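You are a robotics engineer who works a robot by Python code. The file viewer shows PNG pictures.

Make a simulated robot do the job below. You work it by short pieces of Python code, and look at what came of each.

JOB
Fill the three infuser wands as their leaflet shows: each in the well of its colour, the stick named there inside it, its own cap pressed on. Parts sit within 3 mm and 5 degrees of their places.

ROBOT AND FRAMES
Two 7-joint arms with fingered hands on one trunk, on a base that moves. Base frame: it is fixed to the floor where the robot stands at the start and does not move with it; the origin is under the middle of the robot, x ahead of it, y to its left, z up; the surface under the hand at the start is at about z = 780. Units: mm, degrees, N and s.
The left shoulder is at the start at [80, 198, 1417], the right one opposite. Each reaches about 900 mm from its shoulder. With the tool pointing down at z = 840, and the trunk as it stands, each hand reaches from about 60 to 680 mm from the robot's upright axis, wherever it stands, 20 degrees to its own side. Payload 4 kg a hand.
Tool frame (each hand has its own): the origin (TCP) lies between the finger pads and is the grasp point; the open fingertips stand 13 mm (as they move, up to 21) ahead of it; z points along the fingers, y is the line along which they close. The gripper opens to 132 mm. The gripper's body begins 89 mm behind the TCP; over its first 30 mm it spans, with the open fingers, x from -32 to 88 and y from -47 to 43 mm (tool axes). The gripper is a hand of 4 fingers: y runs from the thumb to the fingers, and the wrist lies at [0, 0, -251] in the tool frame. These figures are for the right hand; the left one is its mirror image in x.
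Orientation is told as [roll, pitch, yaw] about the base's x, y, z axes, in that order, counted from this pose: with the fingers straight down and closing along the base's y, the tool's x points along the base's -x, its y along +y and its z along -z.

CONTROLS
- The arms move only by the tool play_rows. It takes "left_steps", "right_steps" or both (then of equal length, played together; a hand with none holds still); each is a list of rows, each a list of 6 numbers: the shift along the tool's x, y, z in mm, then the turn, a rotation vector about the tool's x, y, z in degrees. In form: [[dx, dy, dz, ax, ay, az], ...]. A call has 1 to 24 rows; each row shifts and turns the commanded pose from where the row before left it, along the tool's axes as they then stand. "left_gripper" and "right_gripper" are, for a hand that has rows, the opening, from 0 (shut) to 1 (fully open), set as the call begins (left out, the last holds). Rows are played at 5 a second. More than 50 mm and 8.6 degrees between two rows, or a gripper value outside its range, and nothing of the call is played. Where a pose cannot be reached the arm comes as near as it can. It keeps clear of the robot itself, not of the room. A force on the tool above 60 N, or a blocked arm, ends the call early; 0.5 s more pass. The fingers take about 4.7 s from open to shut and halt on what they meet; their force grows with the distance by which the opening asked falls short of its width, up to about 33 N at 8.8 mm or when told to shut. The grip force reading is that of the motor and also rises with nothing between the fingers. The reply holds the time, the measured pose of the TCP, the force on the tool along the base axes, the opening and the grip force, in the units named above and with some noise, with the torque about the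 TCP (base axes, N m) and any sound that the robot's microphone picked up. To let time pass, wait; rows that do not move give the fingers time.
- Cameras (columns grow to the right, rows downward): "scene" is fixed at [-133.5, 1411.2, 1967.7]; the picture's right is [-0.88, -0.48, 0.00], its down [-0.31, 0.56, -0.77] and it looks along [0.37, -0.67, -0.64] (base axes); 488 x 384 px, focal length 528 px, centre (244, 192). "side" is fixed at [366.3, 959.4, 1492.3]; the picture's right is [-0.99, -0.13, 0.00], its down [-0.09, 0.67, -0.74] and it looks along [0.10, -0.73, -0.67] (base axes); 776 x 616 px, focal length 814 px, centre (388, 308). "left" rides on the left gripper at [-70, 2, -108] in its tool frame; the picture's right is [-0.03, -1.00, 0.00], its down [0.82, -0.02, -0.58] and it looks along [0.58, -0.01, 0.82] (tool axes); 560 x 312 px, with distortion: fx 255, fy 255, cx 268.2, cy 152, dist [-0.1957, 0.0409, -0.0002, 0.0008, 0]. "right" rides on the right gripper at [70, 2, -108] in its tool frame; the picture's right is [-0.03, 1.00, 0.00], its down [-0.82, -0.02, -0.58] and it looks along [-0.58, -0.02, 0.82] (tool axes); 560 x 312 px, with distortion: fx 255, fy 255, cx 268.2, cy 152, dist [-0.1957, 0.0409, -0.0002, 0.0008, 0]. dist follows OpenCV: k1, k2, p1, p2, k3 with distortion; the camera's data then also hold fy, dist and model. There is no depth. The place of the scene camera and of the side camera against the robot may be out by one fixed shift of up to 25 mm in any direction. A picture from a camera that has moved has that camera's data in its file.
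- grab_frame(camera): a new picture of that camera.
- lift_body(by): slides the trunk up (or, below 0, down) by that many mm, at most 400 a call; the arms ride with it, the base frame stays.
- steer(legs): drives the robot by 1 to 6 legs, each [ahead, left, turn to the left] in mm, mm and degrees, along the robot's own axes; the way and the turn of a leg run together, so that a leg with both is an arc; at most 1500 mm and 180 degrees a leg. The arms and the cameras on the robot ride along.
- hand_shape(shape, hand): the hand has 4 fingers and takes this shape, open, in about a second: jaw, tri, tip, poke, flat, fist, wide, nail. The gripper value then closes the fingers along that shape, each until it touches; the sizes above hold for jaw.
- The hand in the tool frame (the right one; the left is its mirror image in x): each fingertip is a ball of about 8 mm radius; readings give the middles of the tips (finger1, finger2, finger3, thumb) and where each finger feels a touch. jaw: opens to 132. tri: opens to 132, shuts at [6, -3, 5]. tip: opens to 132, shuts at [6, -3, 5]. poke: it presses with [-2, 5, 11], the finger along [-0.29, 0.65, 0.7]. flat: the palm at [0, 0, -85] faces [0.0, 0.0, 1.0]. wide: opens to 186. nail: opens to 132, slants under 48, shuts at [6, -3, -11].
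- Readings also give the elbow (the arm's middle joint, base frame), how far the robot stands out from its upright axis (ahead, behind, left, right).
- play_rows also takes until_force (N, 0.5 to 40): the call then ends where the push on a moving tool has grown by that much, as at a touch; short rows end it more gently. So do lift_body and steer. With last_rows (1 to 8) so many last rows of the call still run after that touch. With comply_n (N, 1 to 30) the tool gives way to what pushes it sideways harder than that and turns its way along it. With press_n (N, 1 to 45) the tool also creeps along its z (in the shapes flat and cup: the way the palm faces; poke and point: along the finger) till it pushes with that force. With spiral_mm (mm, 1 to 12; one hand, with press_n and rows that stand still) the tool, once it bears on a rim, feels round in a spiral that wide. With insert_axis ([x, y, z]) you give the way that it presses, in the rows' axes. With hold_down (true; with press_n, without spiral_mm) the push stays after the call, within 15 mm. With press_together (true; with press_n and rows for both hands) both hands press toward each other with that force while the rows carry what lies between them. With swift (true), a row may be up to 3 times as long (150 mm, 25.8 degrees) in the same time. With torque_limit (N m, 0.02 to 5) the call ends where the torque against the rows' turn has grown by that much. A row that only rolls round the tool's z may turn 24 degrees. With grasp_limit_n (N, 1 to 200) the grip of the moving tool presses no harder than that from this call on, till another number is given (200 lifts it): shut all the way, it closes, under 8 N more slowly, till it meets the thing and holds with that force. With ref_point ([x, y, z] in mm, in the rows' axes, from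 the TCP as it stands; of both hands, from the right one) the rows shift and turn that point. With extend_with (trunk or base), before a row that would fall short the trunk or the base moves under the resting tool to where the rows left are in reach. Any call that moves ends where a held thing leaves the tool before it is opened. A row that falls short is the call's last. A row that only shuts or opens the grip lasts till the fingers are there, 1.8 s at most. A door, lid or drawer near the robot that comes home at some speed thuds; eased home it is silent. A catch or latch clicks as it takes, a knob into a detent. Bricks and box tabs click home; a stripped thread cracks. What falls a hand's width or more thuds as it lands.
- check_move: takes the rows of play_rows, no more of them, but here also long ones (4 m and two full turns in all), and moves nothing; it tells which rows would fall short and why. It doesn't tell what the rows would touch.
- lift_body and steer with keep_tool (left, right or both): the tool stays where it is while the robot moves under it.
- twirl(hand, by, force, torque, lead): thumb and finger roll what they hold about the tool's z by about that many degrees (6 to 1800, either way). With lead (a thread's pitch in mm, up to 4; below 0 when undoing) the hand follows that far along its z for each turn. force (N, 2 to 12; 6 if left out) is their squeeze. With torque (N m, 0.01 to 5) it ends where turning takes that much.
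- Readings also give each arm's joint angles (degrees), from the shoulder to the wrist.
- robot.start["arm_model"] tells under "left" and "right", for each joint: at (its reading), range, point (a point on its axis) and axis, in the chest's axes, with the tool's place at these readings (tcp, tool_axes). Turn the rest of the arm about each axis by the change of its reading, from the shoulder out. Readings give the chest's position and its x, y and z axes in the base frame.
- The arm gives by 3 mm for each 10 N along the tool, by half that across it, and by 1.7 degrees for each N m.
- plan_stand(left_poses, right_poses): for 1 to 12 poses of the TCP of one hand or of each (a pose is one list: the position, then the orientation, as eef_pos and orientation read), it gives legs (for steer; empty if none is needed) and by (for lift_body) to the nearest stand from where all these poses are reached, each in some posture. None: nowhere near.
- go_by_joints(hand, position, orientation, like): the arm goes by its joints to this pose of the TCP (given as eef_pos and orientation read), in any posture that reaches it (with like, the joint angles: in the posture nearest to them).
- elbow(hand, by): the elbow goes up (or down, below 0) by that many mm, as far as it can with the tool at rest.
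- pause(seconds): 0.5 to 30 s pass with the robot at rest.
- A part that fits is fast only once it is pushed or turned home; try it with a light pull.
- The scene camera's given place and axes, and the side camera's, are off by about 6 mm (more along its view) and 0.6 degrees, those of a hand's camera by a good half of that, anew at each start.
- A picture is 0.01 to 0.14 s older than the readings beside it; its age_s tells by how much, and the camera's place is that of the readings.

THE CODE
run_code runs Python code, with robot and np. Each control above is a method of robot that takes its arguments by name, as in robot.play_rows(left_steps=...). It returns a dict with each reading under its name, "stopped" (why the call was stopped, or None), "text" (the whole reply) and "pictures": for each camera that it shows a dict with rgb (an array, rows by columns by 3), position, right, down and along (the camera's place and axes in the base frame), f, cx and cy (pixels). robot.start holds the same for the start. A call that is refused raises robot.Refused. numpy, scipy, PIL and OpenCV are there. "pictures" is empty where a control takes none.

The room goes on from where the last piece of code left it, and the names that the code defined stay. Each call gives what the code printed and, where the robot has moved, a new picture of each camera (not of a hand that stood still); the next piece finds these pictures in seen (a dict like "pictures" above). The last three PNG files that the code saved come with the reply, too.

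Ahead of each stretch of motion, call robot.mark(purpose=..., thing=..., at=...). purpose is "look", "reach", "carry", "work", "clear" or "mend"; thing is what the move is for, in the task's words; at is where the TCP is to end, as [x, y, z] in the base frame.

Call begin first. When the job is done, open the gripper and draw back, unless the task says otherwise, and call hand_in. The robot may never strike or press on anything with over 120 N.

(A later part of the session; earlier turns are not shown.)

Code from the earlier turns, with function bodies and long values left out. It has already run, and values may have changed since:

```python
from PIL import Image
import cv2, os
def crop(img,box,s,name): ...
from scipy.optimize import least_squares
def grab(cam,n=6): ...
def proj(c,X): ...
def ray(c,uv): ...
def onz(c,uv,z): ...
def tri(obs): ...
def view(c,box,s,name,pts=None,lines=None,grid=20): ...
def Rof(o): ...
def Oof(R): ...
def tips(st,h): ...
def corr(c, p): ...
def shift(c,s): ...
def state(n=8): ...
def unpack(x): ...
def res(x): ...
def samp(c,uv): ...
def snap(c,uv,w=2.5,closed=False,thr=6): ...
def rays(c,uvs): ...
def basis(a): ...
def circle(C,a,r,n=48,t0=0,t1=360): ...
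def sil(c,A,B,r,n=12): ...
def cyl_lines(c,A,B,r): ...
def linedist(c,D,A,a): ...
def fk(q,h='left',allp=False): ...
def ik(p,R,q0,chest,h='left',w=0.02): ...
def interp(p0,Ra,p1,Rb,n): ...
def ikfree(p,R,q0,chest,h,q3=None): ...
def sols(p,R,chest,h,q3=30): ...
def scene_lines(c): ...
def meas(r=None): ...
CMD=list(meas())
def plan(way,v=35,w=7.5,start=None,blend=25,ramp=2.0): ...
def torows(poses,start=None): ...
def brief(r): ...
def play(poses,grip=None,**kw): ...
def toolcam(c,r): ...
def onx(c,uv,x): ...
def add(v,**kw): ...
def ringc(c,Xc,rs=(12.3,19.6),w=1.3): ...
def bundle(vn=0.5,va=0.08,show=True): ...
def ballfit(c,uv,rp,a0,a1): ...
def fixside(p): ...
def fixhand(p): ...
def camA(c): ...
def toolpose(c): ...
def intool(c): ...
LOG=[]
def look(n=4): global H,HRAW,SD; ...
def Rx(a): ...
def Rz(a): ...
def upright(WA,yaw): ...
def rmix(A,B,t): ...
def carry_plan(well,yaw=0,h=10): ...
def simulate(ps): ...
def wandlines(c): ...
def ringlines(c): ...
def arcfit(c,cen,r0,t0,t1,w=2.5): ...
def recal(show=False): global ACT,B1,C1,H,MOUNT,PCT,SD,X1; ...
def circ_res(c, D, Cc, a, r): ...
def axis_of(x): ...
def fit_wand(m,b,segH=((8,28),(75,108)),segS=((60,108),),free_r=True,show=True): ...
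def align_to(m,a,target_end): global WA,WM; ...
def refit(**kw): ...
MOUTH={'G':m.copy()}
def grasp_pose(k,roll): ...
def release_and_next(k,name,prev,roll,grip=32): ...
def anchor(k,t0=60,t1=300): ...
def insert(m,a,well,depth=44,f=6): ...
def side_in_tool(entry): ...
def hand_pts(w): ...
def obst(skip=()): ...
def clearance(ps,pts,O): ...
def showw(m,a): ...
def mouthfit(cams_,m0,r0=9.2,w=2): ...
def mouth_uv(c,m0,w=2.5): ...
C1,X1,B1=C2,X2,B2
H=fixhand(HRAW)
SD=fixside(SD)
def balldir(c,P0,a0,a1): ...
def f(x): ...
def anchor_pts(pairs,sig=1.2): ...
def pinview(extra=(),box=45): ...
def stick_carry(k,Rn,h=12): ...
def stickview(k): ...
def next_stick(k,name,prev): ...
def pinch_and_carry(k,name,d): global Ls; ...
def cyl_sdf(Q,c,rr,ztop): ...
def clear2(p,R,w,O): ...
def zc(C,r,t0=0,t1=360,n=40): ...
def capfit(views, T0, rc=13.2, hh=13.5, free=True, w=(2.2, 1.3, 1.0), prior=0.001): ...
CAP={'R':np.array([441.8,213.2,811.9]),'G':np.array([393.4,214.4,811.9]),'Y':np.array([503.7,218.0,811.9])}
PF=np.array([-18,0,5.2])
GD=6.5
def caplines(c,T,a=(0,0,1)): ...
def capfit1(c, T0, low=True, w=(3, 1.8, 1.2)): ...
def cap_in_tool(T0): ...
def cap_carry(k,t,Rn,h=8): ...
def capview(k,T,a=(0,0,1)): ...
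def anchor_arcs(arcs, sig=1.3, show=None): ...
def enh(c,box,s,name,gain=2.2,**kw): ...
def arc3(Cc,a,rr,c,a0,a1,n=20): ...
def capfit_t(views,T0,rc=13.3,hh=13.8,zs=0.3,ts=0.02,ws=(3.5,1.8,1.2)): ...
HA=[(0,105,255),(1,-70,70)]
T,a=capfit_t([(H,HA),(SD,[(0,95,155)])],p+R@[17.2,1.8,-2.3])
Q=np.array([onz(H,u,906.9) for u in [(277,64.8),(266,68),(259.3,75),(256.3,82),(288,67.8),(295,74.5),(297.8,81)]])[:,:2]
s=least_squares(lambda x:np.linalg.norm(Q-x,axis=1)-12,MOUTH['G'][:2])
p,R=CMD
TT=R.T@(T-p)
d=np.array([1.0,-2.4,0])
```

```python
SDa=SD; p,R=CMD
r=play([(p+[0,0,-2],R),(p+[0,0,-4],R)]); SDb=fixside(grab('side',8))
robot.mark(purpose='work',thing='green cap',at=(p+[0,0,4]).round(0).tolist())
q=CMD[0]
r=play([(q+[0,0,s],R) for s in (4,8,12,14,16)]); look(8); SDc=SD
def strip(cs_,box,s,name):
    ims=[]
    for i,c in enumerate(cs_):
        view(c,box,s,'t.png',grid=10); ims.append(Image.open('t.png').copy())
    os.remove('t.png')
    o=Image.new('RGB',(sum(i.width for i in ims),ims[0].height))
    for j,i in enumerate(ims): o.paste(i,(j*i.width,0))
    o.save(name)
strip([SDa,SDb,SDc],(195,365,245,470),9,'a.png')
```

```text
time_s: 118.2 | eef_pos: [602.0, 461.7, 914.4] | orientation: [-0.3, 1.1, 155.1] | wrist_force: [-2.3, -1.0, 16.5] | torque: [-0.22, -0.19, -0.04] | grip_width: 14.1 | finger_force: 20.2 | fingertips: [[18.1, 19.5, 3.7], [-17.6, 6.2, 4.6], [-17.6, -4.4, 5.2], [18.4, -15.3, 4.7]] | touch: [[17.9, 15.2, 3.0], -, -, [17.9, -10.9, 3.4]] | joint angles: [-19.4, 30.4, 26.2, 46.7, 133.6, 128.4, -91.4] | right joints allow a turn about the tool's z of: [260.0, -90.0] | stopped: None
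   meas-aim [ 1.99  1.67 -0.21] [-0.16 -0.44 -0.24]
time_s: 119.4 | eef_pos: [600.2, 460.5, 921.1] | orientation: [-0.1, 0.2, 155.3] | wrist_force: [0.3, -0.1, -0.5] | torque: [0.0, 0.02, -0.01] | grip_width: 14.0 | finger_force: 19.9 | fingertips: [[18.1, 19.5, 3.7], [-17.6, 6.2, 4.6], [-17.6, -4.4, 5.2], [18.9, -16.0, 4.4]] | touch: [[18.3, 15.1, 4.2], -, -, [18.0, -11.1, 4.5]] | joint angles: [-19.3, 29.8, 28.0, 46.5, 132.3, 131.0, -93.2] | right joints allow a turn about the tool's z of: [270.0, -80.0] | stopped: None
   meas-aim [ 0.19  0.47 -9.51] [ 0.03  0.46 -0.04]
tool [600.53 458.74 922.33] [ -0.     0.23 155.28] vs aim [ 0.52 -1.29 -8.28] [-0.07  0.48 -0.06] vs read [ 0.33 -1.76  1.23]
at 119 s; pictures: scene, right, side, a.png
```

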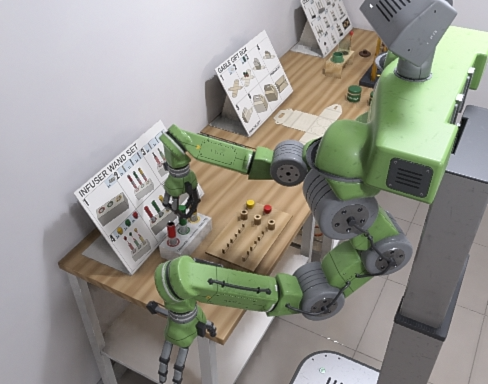

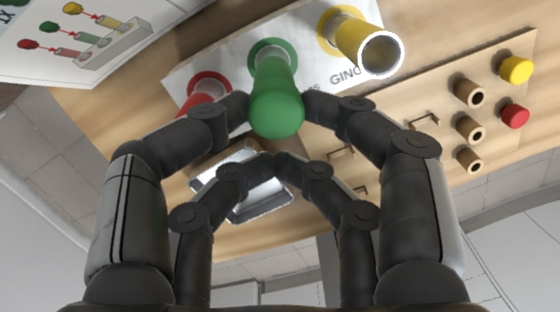

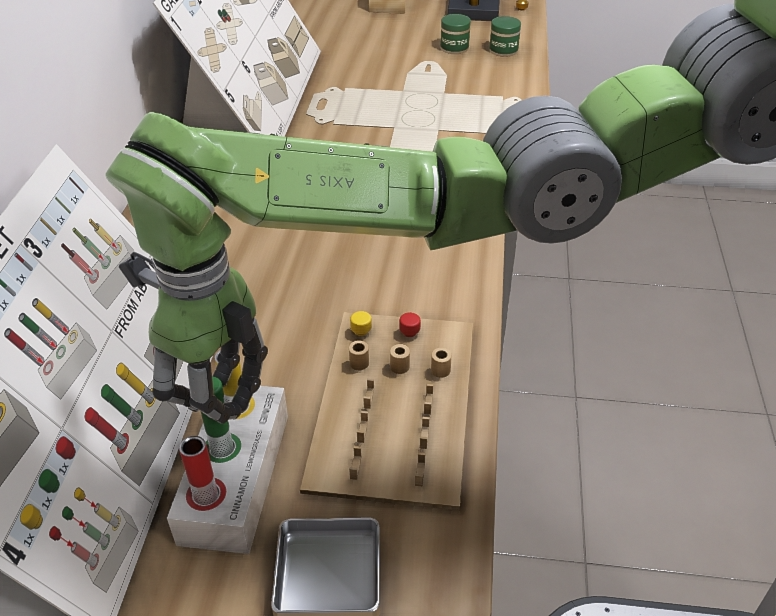

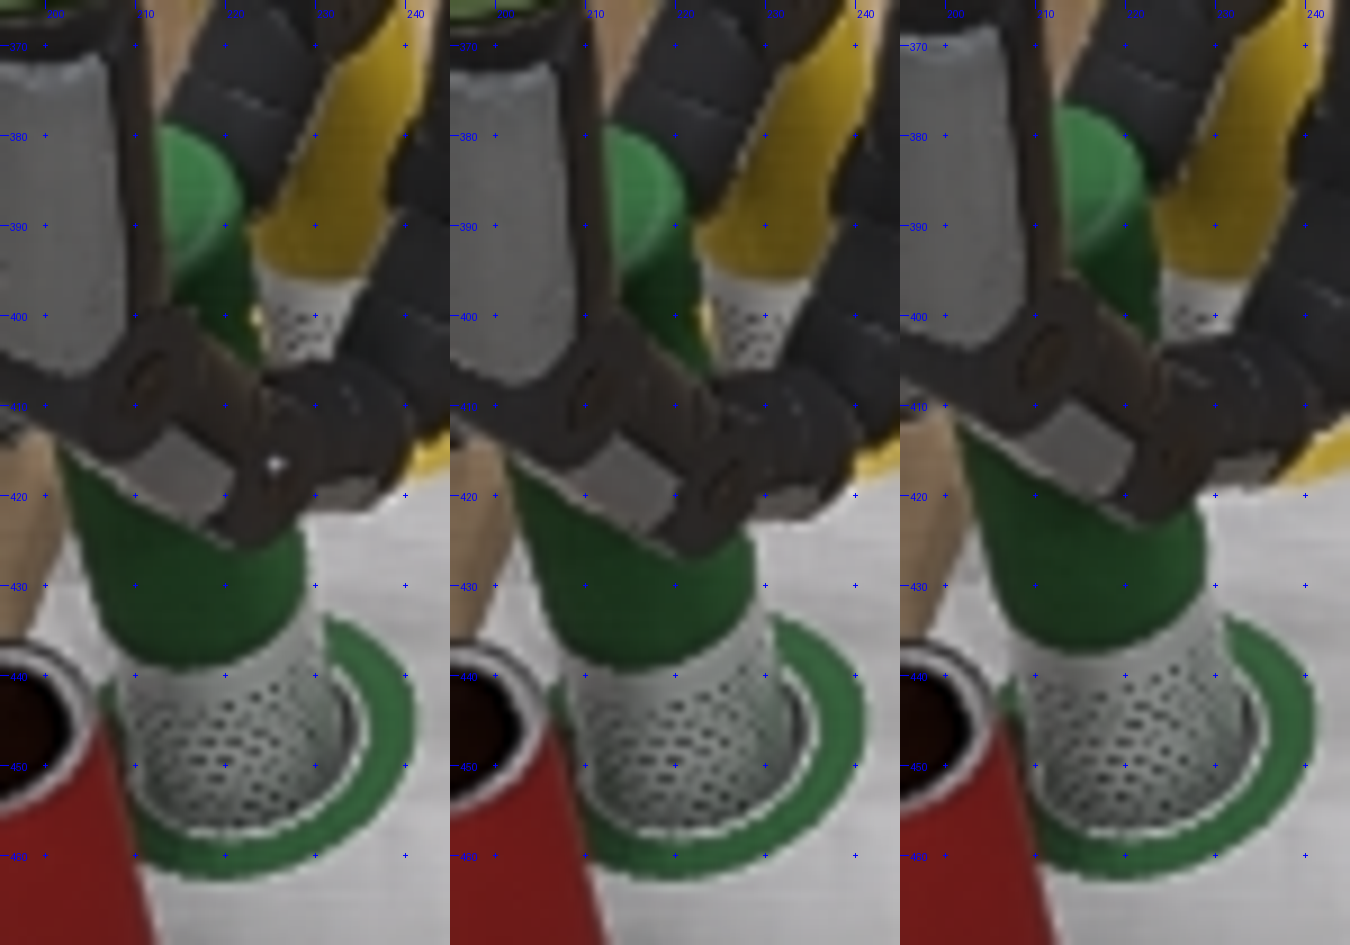

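```python
def board_obst(left):
    O={'h'+j:(X1['st'+j],12,815) for j in 'YRG'}; O.update({'c'+j:(CAP[j],13.3,812) for j in left}); return O
def stand_obst(capped): return {'w'+j:(MOUTH[j],13.3,922.5) if j in capped else (MOUTH[j],12,907) for j in 'YRG'}
def pathclear(ps,w,O):
    best={}
    for A,B in zip([tuple(CMD)]+ps[:-1],ps):
        for q in interp(A[0],A[1],B[0],B[1],3):
            for k,d in clear2(*q,w,O).items(): best[k]=min(d,best.get(k,1e9))
    return best
for yaw in (120,130,140,148):
    Rt=Rof([0,0,yaw]); print(yaw,clear2(CAP['Y']-[0,0,GD]-Rt@PF,Rt,36,board_obst('RY')),clear2(MOUTH['Y']+[0,0,6]-Rt@PF,Rt,36,stand_obst('G')))
p,R=CMD
robot.mark(purpose='clear',thing='green cap',at=(p+[0,0,28]).round(0).tolist())
r=play([(p+[0,0,-2],R),(p+[0,0,-3.8],R)])
r=play([tuple(CMD)],grip=36)
p,R=CMD; RC=Rof([0,0,125]); pg=CAP['Y']-[0,0,GD]-RC@PF
ps=plan([(p+[0,0,34],R),(pg+[25,35,105],rmix(R,RC,.9)),(pg+[0,0,50],RC),(pg+[0,0,22],RC)],v=26,w=6,blend=[12,40,12],ramp=3)
cl=pathclear(ps+[(pg,RC)],36,{**board_obst('RY'),**stand_obst('G')}); print(len(ps),cl)
ft=r['right_fingertips']
if min(cl.values())>2 and ft[0][1]-ft[3][1]>47:
    robot.mark(purpose='reach',thing='yellow cap',at=pg.round(0).tolist())
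    r=play(ps); look(8); t=cap_in_tool(CAP['Y'])
    view(SD,(165,335,265,520),7,'b.png',grid=10)
```

```text
120 {'hY': 32.0, 'hR': 56.8, 'hG': 83.1, 'cR': 10.8, 'cY': 4.5} {'wY': 7.1, 'wR': 83.9, 'wG': 28.4}
130 {'hY': 26.6, 'hR': 61.2, 'hG': 90.3, 'cR': 16.8, 'cY': 4.5} {'wY': 7.1, 'wR': 77.2, 'wG': 22.3}
140 {'hY': 20.3, 'hR': 61.0, 'hG': 97.0, 'cR': 23.2, 'cY': 4.5} {'wY': 7.1, 'wR': 71.0, 'wG': 15.7}
148 {'hY': 15.0, 'hR': 57.5, 'hG': 100.8, 'cR': 28.2, 'cY': 4.5} {'wY': 7.1, 'wR': 66.6, 'wG': 10.4}
time_s: 120.1 | eef_pos: [600.5, 460.9, 919.2] | orientation: [-0.1, 0.1, 155.4] | wrist_force: [0.4, 0.9, 0.6] | torque: [-0.01, 0.02, -0.02] | grip_width: 14.0 | finger_force: 19.3 | fingertips: [[18.1, 19.5, 3.7], [-17.6, 6.2, 4.6], [-17.6, -4.4, 5.2], [18.9, -16.0, 4.4]] | touch: [[18.3, 15.7, 4.3], -, -, [18.2, -11.0, 3.9]] | joint angles: [-19.3, 30.1, 27.4, 46.4, 132.7, 130.4, -92.8] | right joints allow a turn about the tool's z of: [270.0, -80.0] | stopped: None
   meas-aim [-0.03  2.16  0.67] [0.14 0.07 0.12]
time_s: 121.6 | eef_pos: [600.5, 461.0, 919.3] | orientation: [-0.1, 0.1, 155.4] | wrist_force: [0.0, -0.5, -0.3] | mean force: [-0.26, -0.05, -0.21] | torque: [0.0, 0.0, 0.0] | grip_width: 35.8 | finger_force: 0.0 | fingertips: [[18.4, 26.8, 5.2], [-17.6, 25.9, 5.4], [-18.1, -24.8, 5.2], [19.0, -24.9, 5.3]] | joint angles: [-19.3, 30.1, 27.4, 46.4, 132.8, 130.3, -92.8] | right joints allow a turn about the tool's z of: [270.0, -80.0] | stopped: None
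   meas-aim [-0.03  2.26  0.77] [0.14 0.07 0.12]
16 {'hY': 29.5, 'hR': 59.0, 'hG': 86.7, 'cR': 13.7, 'cY': 4.5, 'wY': 15.9, 'wR': 9.2, 'wG': 3.3}
time_s: 125.4 | eef_pos: [513.4, 204.6, 831.3] | orientation: [0.0, 0.0, 125.1] | wrist_force: [0.8, 1.0, -1.5] | torque: [0.01, 0.0, -0.03] | grip_width: 35.4 | finger_force: 0.0 | fingertips: [[17.4, 26.0, 5.1], [-17.6, 25.9, 5.4], [-17.7, -26.1, 3.8], [19.0, -24.9, 5.3]] | joint angles: [9.5, 1.5, 34.1, 66.4, 134.6, 127.5, -89.5] | right joints allow a turn about the tool's z of: [260.0, -90.0] | stopped: None
   meas-aim [-0.62  1.34 -1.3 ] [0.  0.  0.1]
tool [512.58 203.64 832.83] [  0.18  -0.03 125.02] vs aim [-1.45  0.38  0.23] [-0.08  0.16  0.02] vs read [-0.82 -0.96  1.53]
cap [503.56 219.13 811.9 ] in tool [-17.86  -1.57  20.94]
at 125 s; pictures: scene, right, side, a.png, b.png
```

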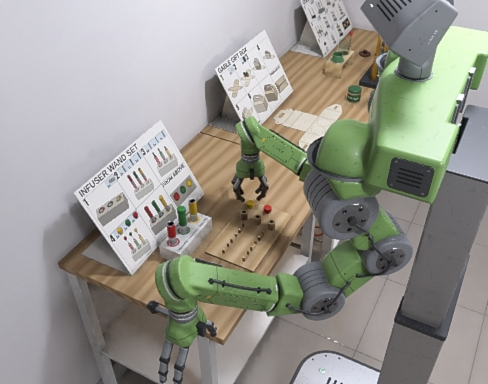

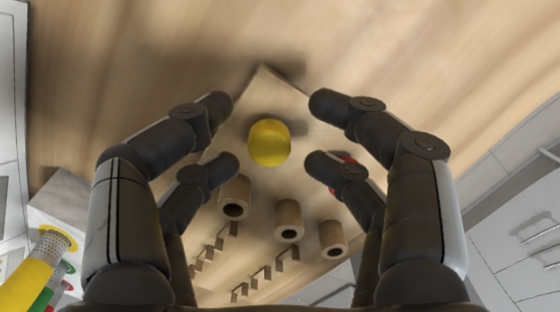

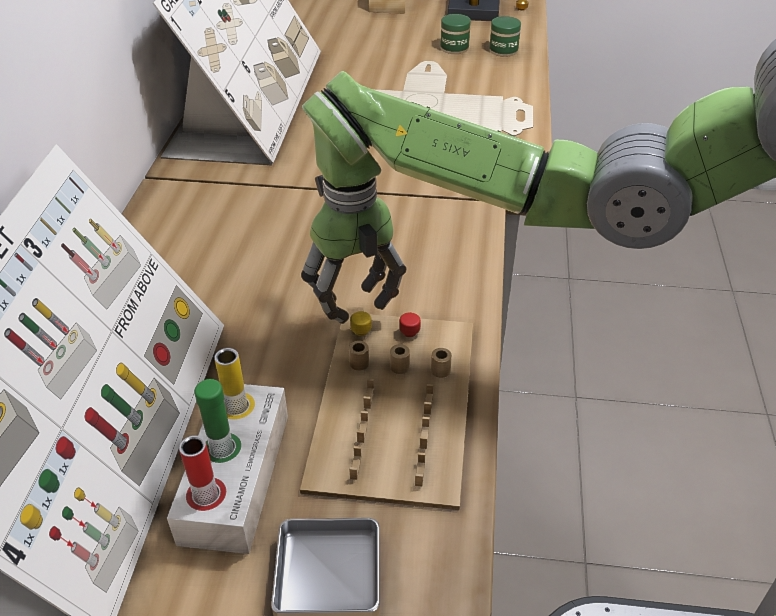

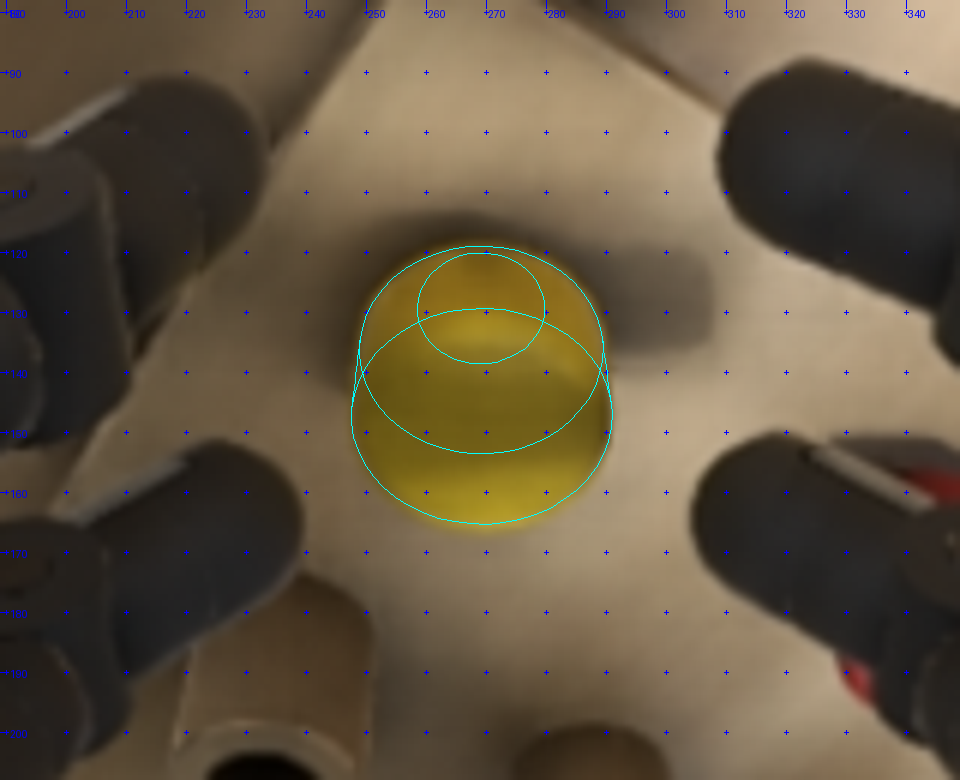

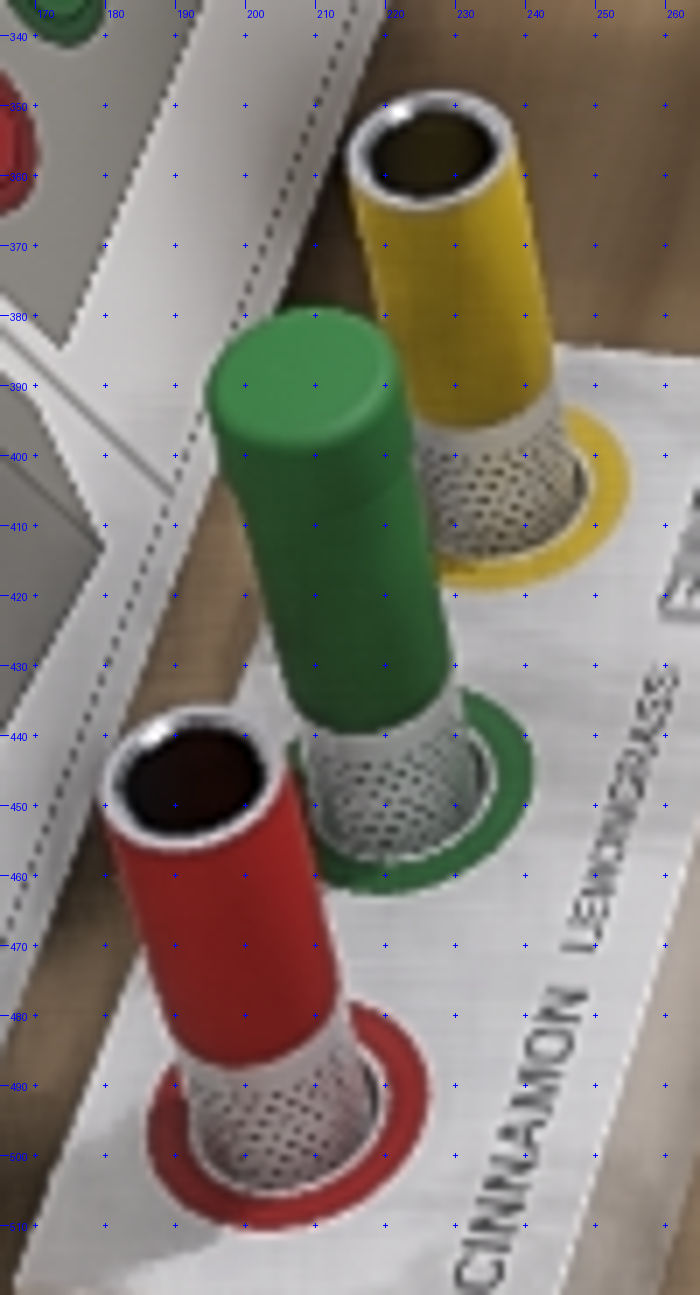

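```python
SDg=SD
for k in 'RY': MOUTH[k]=mouthfit([SD],X1['w'+k]+[0,0,75.7])[:3]; print(k,MOUTH[k])
p,R=CMD; d=R@[-0.4,-1.6,0]
r=play(plan([(p+d+[0,0,-8],R),(p+d+[0,0,-22.2],R)],v=8,blend=3,ramp=1.5)); look(5); t0=cap_in_tool(CAP['Y']); os.replace('a.png','c.png')
if abs(t0[0]+18)<1.8 and abs(t0[1])<1.8:
    p,R=CMD
    r=play([(p+R@[0.7*(t0[0]+18),0.7*t0[1],0],R)]*8,grip=0,grasp_limit_n=20); look(5)
    t=cap_in_tool(CMD[0]+CMD[1]@[-18,0,-1.8])
```

```text
R [614.04 509.6  906.9 ]
Y [614.26 393.16 906.89]
time_s: 126.6 | eef_pos: [514.8, 205.4, 810.6] | orientation: [0.1, -0.1, 125.1] | wrist_force: [0.8, 0.1, 1.2] | torque: [0.02, -0.01, -0.02] | grip_width: 35.4 | finger_force: 0.1 | fingertips: [[17.4, 26.0, 5.1], [-17.6, 25.9, 5.4], [-17.7, -26.1, 3.8], [19.0, -24.9, 5.3]] | joint angles: [9.5, 2.8, 30.8, 65.3, 137.6, 122.6, -86.5] | right joints allow a turn about the tool's z of: [260.0, -90.0] | stopped: None
   meas-aim [ 1.14  0.51 -0.03] [ 0.1  -0.02  0.08]
tool [514.35 204.78 812.64] [  0.14  -0.11 124.91] vs aim [ 0.7  -0.11  2.01] [ 0.09  0.02 -0.11] vs read [-0.45 -0.62  2.04]
cap [504.72 218.62 811.9 ] in tool [-16.86  -0.02   0.77]
time_s: 133.2 | eef_pos: [515.1, 204.3, 811.5] | orientation: [0.0, 0.0, 125.1] | wrist_force: [0.6, -0.1, -0.6] | mean force: [-0.12, 0.11, -0.08] | torque: [0.01, 0.0, 0.04] | grip_width: 8.3 | finger_force: 3.0 | fingertips: [[18.2, 7.8, 5.0], [-17.3, 20.6, 4.7], [-18.5, -19.6, 4.9], [18.3, -5.4, 3.7]] | touch: [-, [-18.7, 12.8, 5.3], [-18.9, -13.0, 5.1], -] | joint angles: [9.6, 2.9, 30.7, 65.3, 137.6, 122.6, -86.6] | right joints allow a turn about the tool's z of: [260.0, -90.0] | stopped: None
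   meas-aim [ 0.28  0.17 -1.14] [-0.01 -0.18  0.19]
tool [516.07 203.16 810.97] [  0.11  -0.05 125.  ] vs aim [ 1.25 -0.97 -1.67] [-0.03 -0.06  0.09] vs read [ 0.97 -1.14 -0.53]
cap [506.32 216.94 812.78] in tool [-16.88   0.09  -1.8 ]
at 134 s; pictures: scene, right, side, c.png, a.png
```

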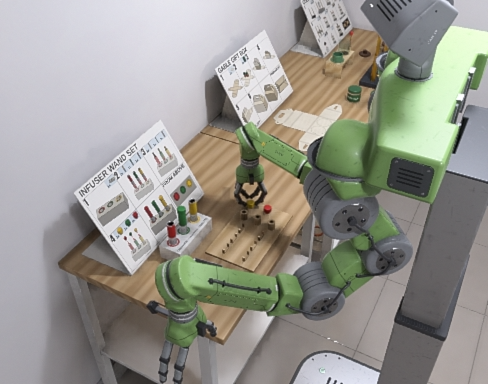

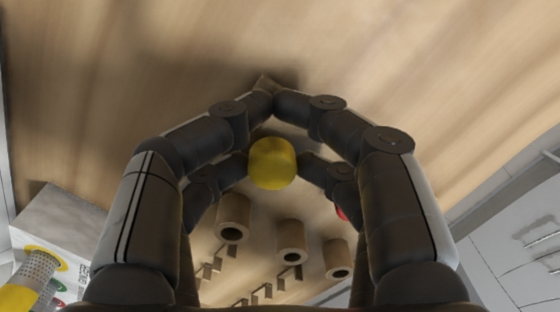

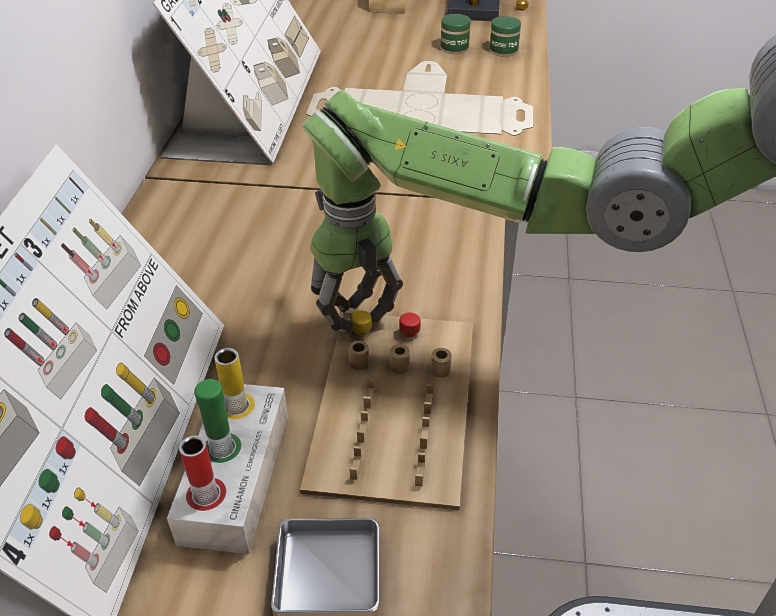

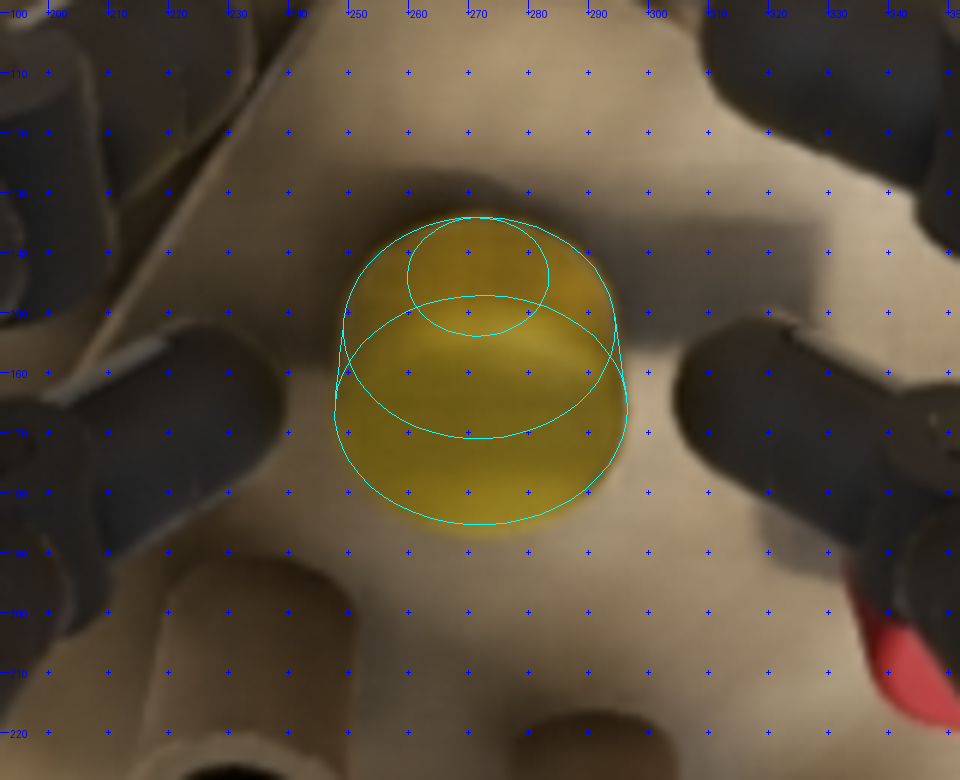

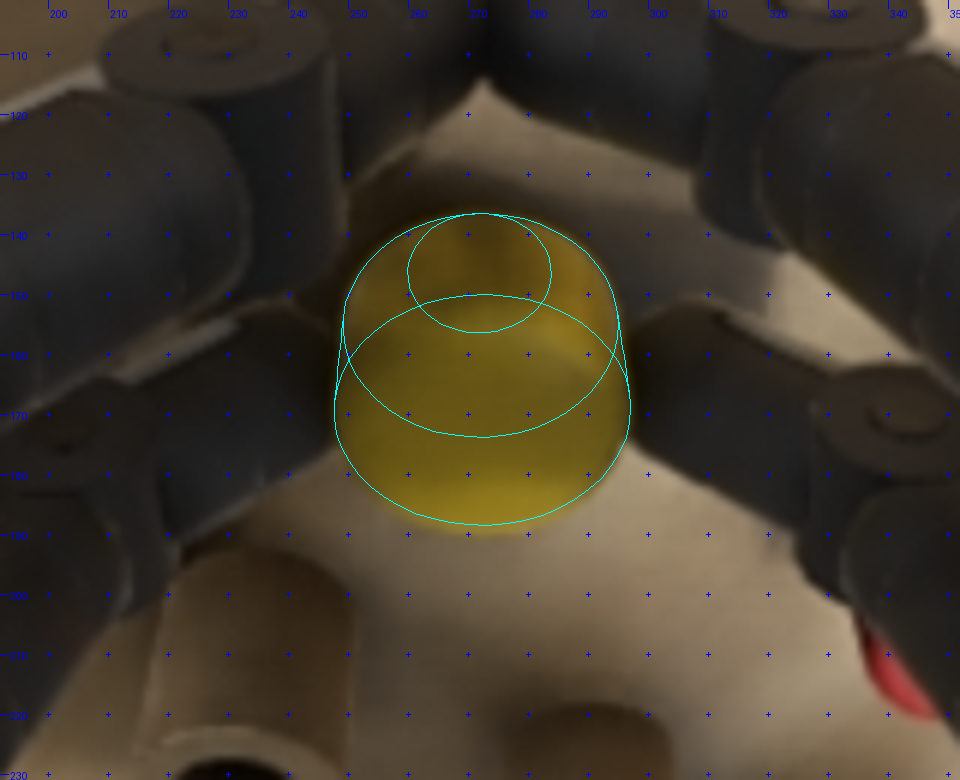

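```python
CMD[0]=np.array([514.0,203.7,811.0]); t=np.array([-17.5,0.1,-2.0]); RW=Rof([0,0,125])
ps=cap_carry('Y',t,RW); print(len(ps),pathclear(ps,24,{**board_obst('R'),**stand_obst('G')}))
robot.mark(purpose='carry',thing='yellow cap',at=(MOUTH['Y']+[0,0,15]-RW@t).round(0).tolist())
r=play(ps); look(8)
def caplines(c,T,a=(0,0,1)):
    a=np.array(a,float); return cyl_lines(c,T-.6*a,T-15*a,13.2)+[proj(c,circle(T-24*a,a,7.3))]
capview('Y',CMD[0]+CMD[1]@t)
```

```text
13 {'hY': 28.9, 'hR': 57.9, 'hG': 87.6, 'cR': 17.1, 'wY': 17.7, 'wR': 87.7, 'wG': 28.5}
time_s: 137.2 | eef_pos: [625.8, 380.6, 935.3] | orientation: [0.1, 0.0, 125.1] | wrist_force: [0.2, -0.8, -0.6] | torque: [-0.03, 0.01, -0.02] | grip_width: 8.3 | finger_force: 3.0 | fingertips: [[18.2, 7.8, 5.0], [-17.3, 20.6, 4.7], [-18.5, -19.6, 4.9], [18.3, -5.4, 3.7]] | touch: [-, [-19.0, 13.1, 5.0], [-18.4, -13.3, 5.0], -] | joint angles: [-10.7, 32.9, 23.5, 50.2, 129.1, 135.7, -74.8] | right joints allow a turn about the tool's z of: [250.0, -100.0] | stopped: None
   meas-aim [ 1.42  1.72 -1.19] [-0.06  0.08  0.1 ]
tool [626.62 379.94 937.54] [  0.07   0.05 125.02] vs aim [2.24 1.05 1.06] [-0.08  0.03  0.02] vs read [ 0.82 -0.66  2.24]
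at 138 s; pictures: scene, right, side, a.png, b.png
```

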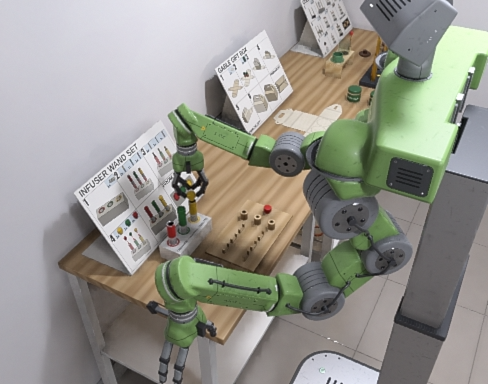

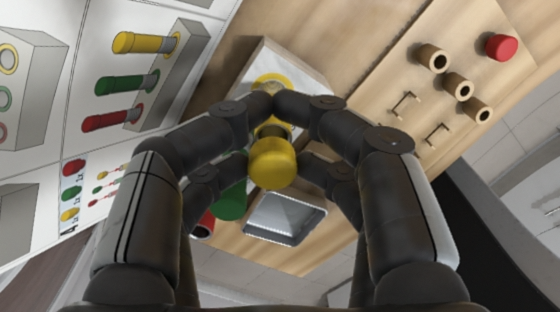

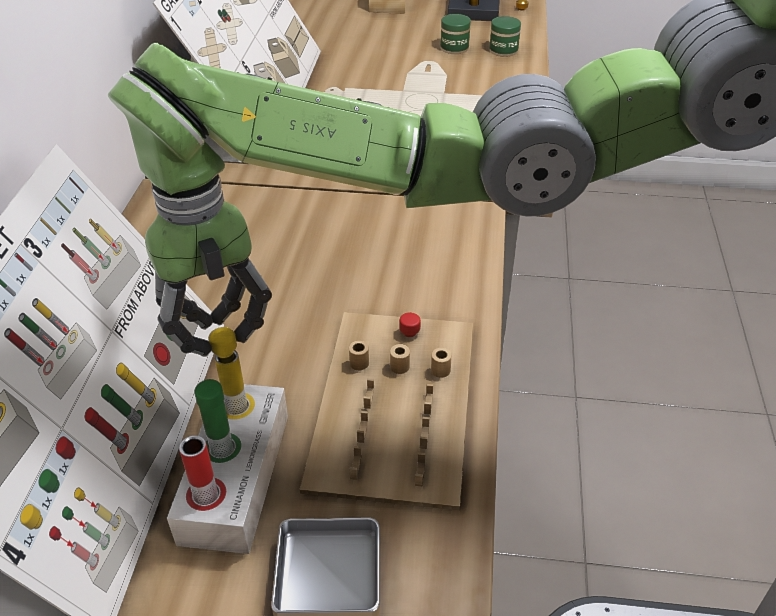

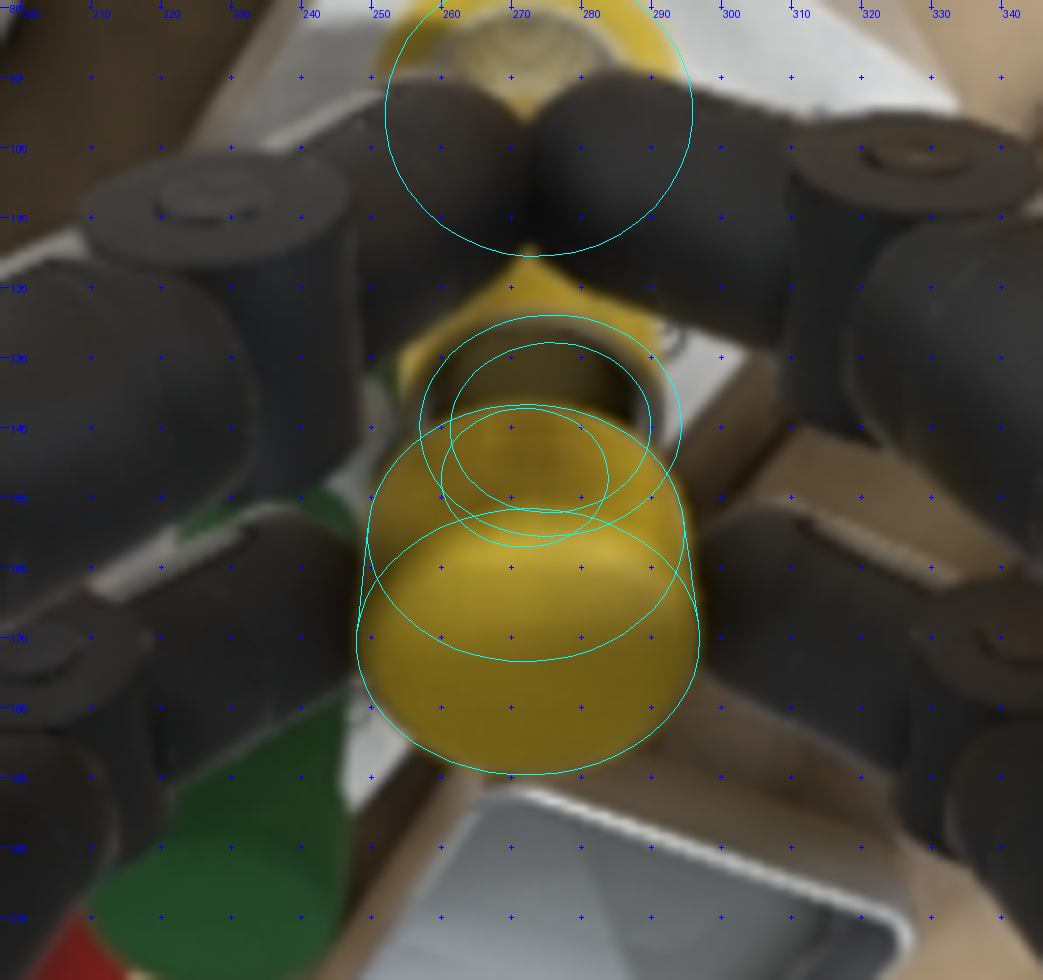

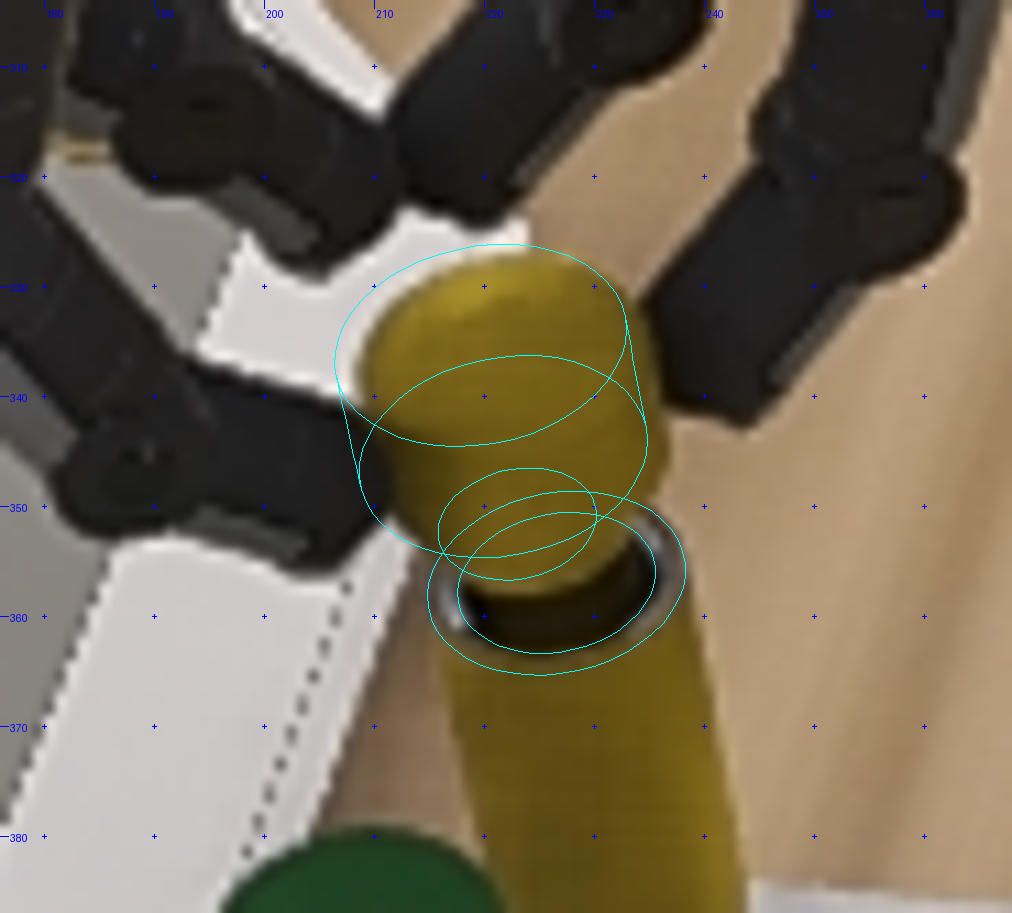

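```python
H['position']=H['position']+[-2,0,-0.8]
anchor_arcs([(X1['wY'],19.7,-70,70),(MOUTH['Y'],12,-70,70),(MOUTH['R'],9.2,90,230),(CAP['R']-[0,0,.6],13.2,100,260)],show='c.png')
T,a=capfit_t([(H,HA),(SD,[(0,100,260),(1,55,95)])],CMD[0]+CMD[1]@t,rc=13.2,hh=15,zs=.1); print('tool',CMD[1].T@(T-CMD[0]),'tip',T-24*a,'mouth',MOUTH['Y'])
capview('Y',T,a)
```

```text
anchor [0.32 0.5  0.68] med 0.322910566397706 tool [624.95 380.43 937.42]
top [615.02 394.76 938.81] tilt [ 3.12 -0.02] med 0.141
tool [-17.43  -0.09  -1.41] tip [613.71 394.77 914.85] mouth [614.26 393.16 906.89]
at 138 s; pictures: c.png, a.png, b.png
```

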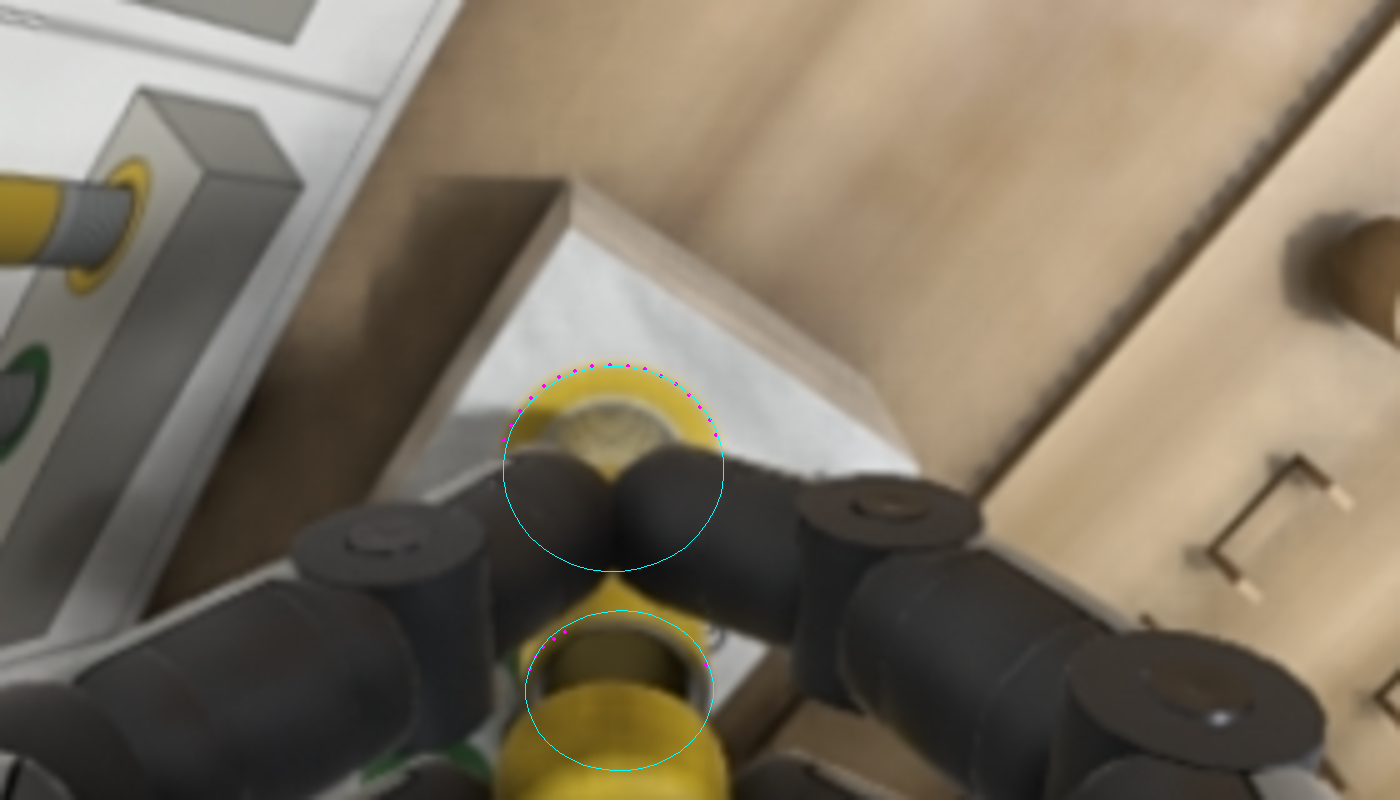

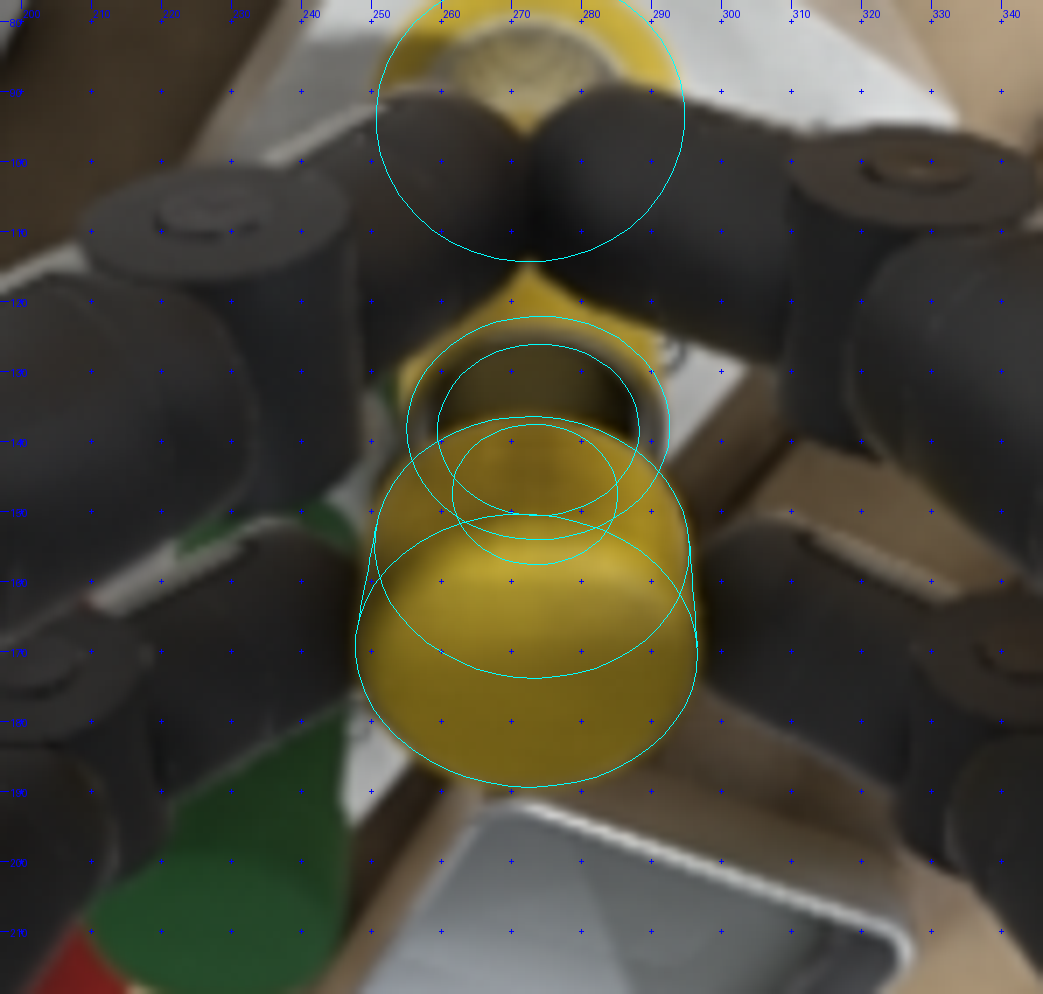

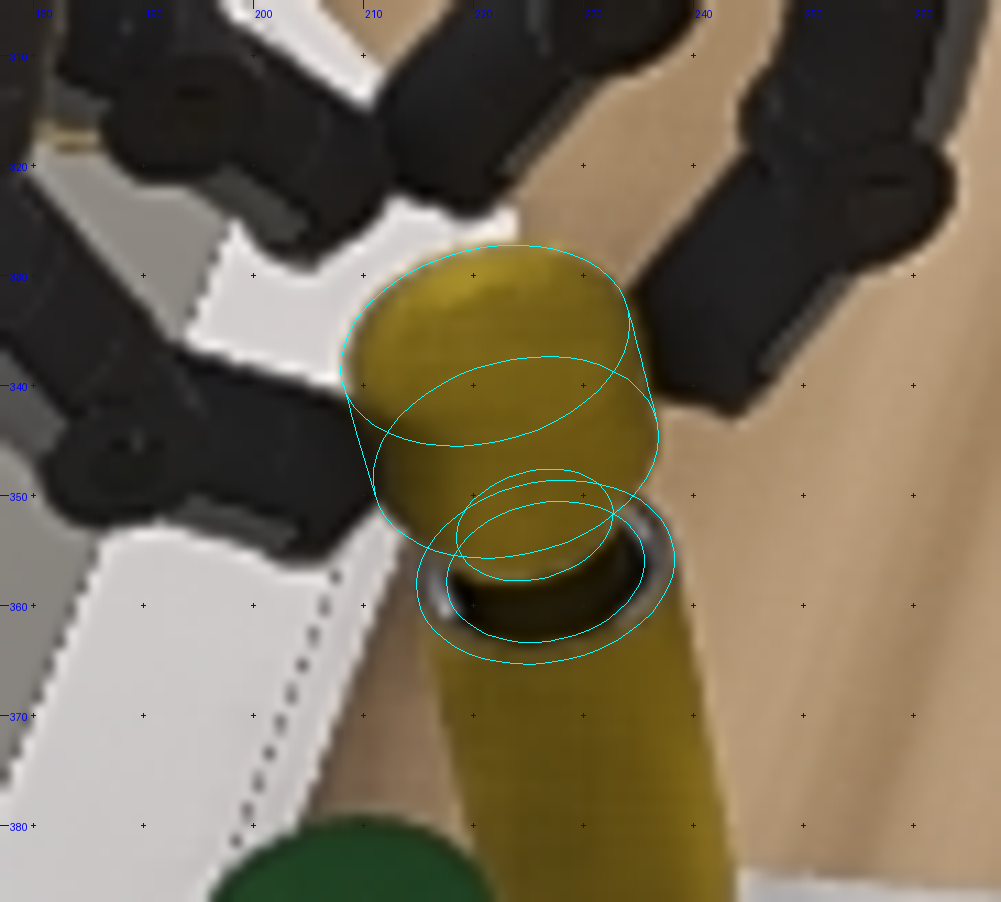

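```python
p,R=CMD; TT=R.T@(T-p); d=np.array([-0.3,-0.9,0])
r=play(plan([(p+d+[0,0,-4],R),(p+d+[0,0,-17],R)],v=2.2,blend=1,ramp=1),grip=0,grasp_limit_n=24,until_force=14); look(8)
capview('Y',MOUTH['Y']+[0,0,15.3])
```

```text
time_s: 142.6 | eef_pos: [624.5, 381.0, 920.1] | orientation: [0.0, 0.0, 125.1] | wrist_force: [0.5, -0.7, 1.4] | torque: [0.04, 0.03, -0.02] | grip_width: 8.4 | finger_force: 2.9 | fingertips: [[18.2, 7.8, 5.0], [-17.3, 20.6, 4.7], [-18.5, -19.6, 4.9], [18.3, -5.4, 3.7]] | touch: [-, [-19.2, 12.7, 5.3], [-17.6, -13.4, 5.6], -] | joint angles: [-10.5, 33.1, 21.1, 50.5, 131.7, 132.1, -72.4] | right joints allow a turn about the tool's z of: [240.0, -110.0] | stopped: None
   meas-aim [-0.15  1.47 -0.32] [ 0.08 -0.03  0.08]
tool [624.85 379.4  921.21] [  0.07  -0.09 124.95] vs aim [ 0.2  -0.14  0.79] [ 0.11  0.08 -0.07] vs read [ 0.35 -1.6   1.11]
at 144 s; pictures: scene, right, side, a.png, b.png
```

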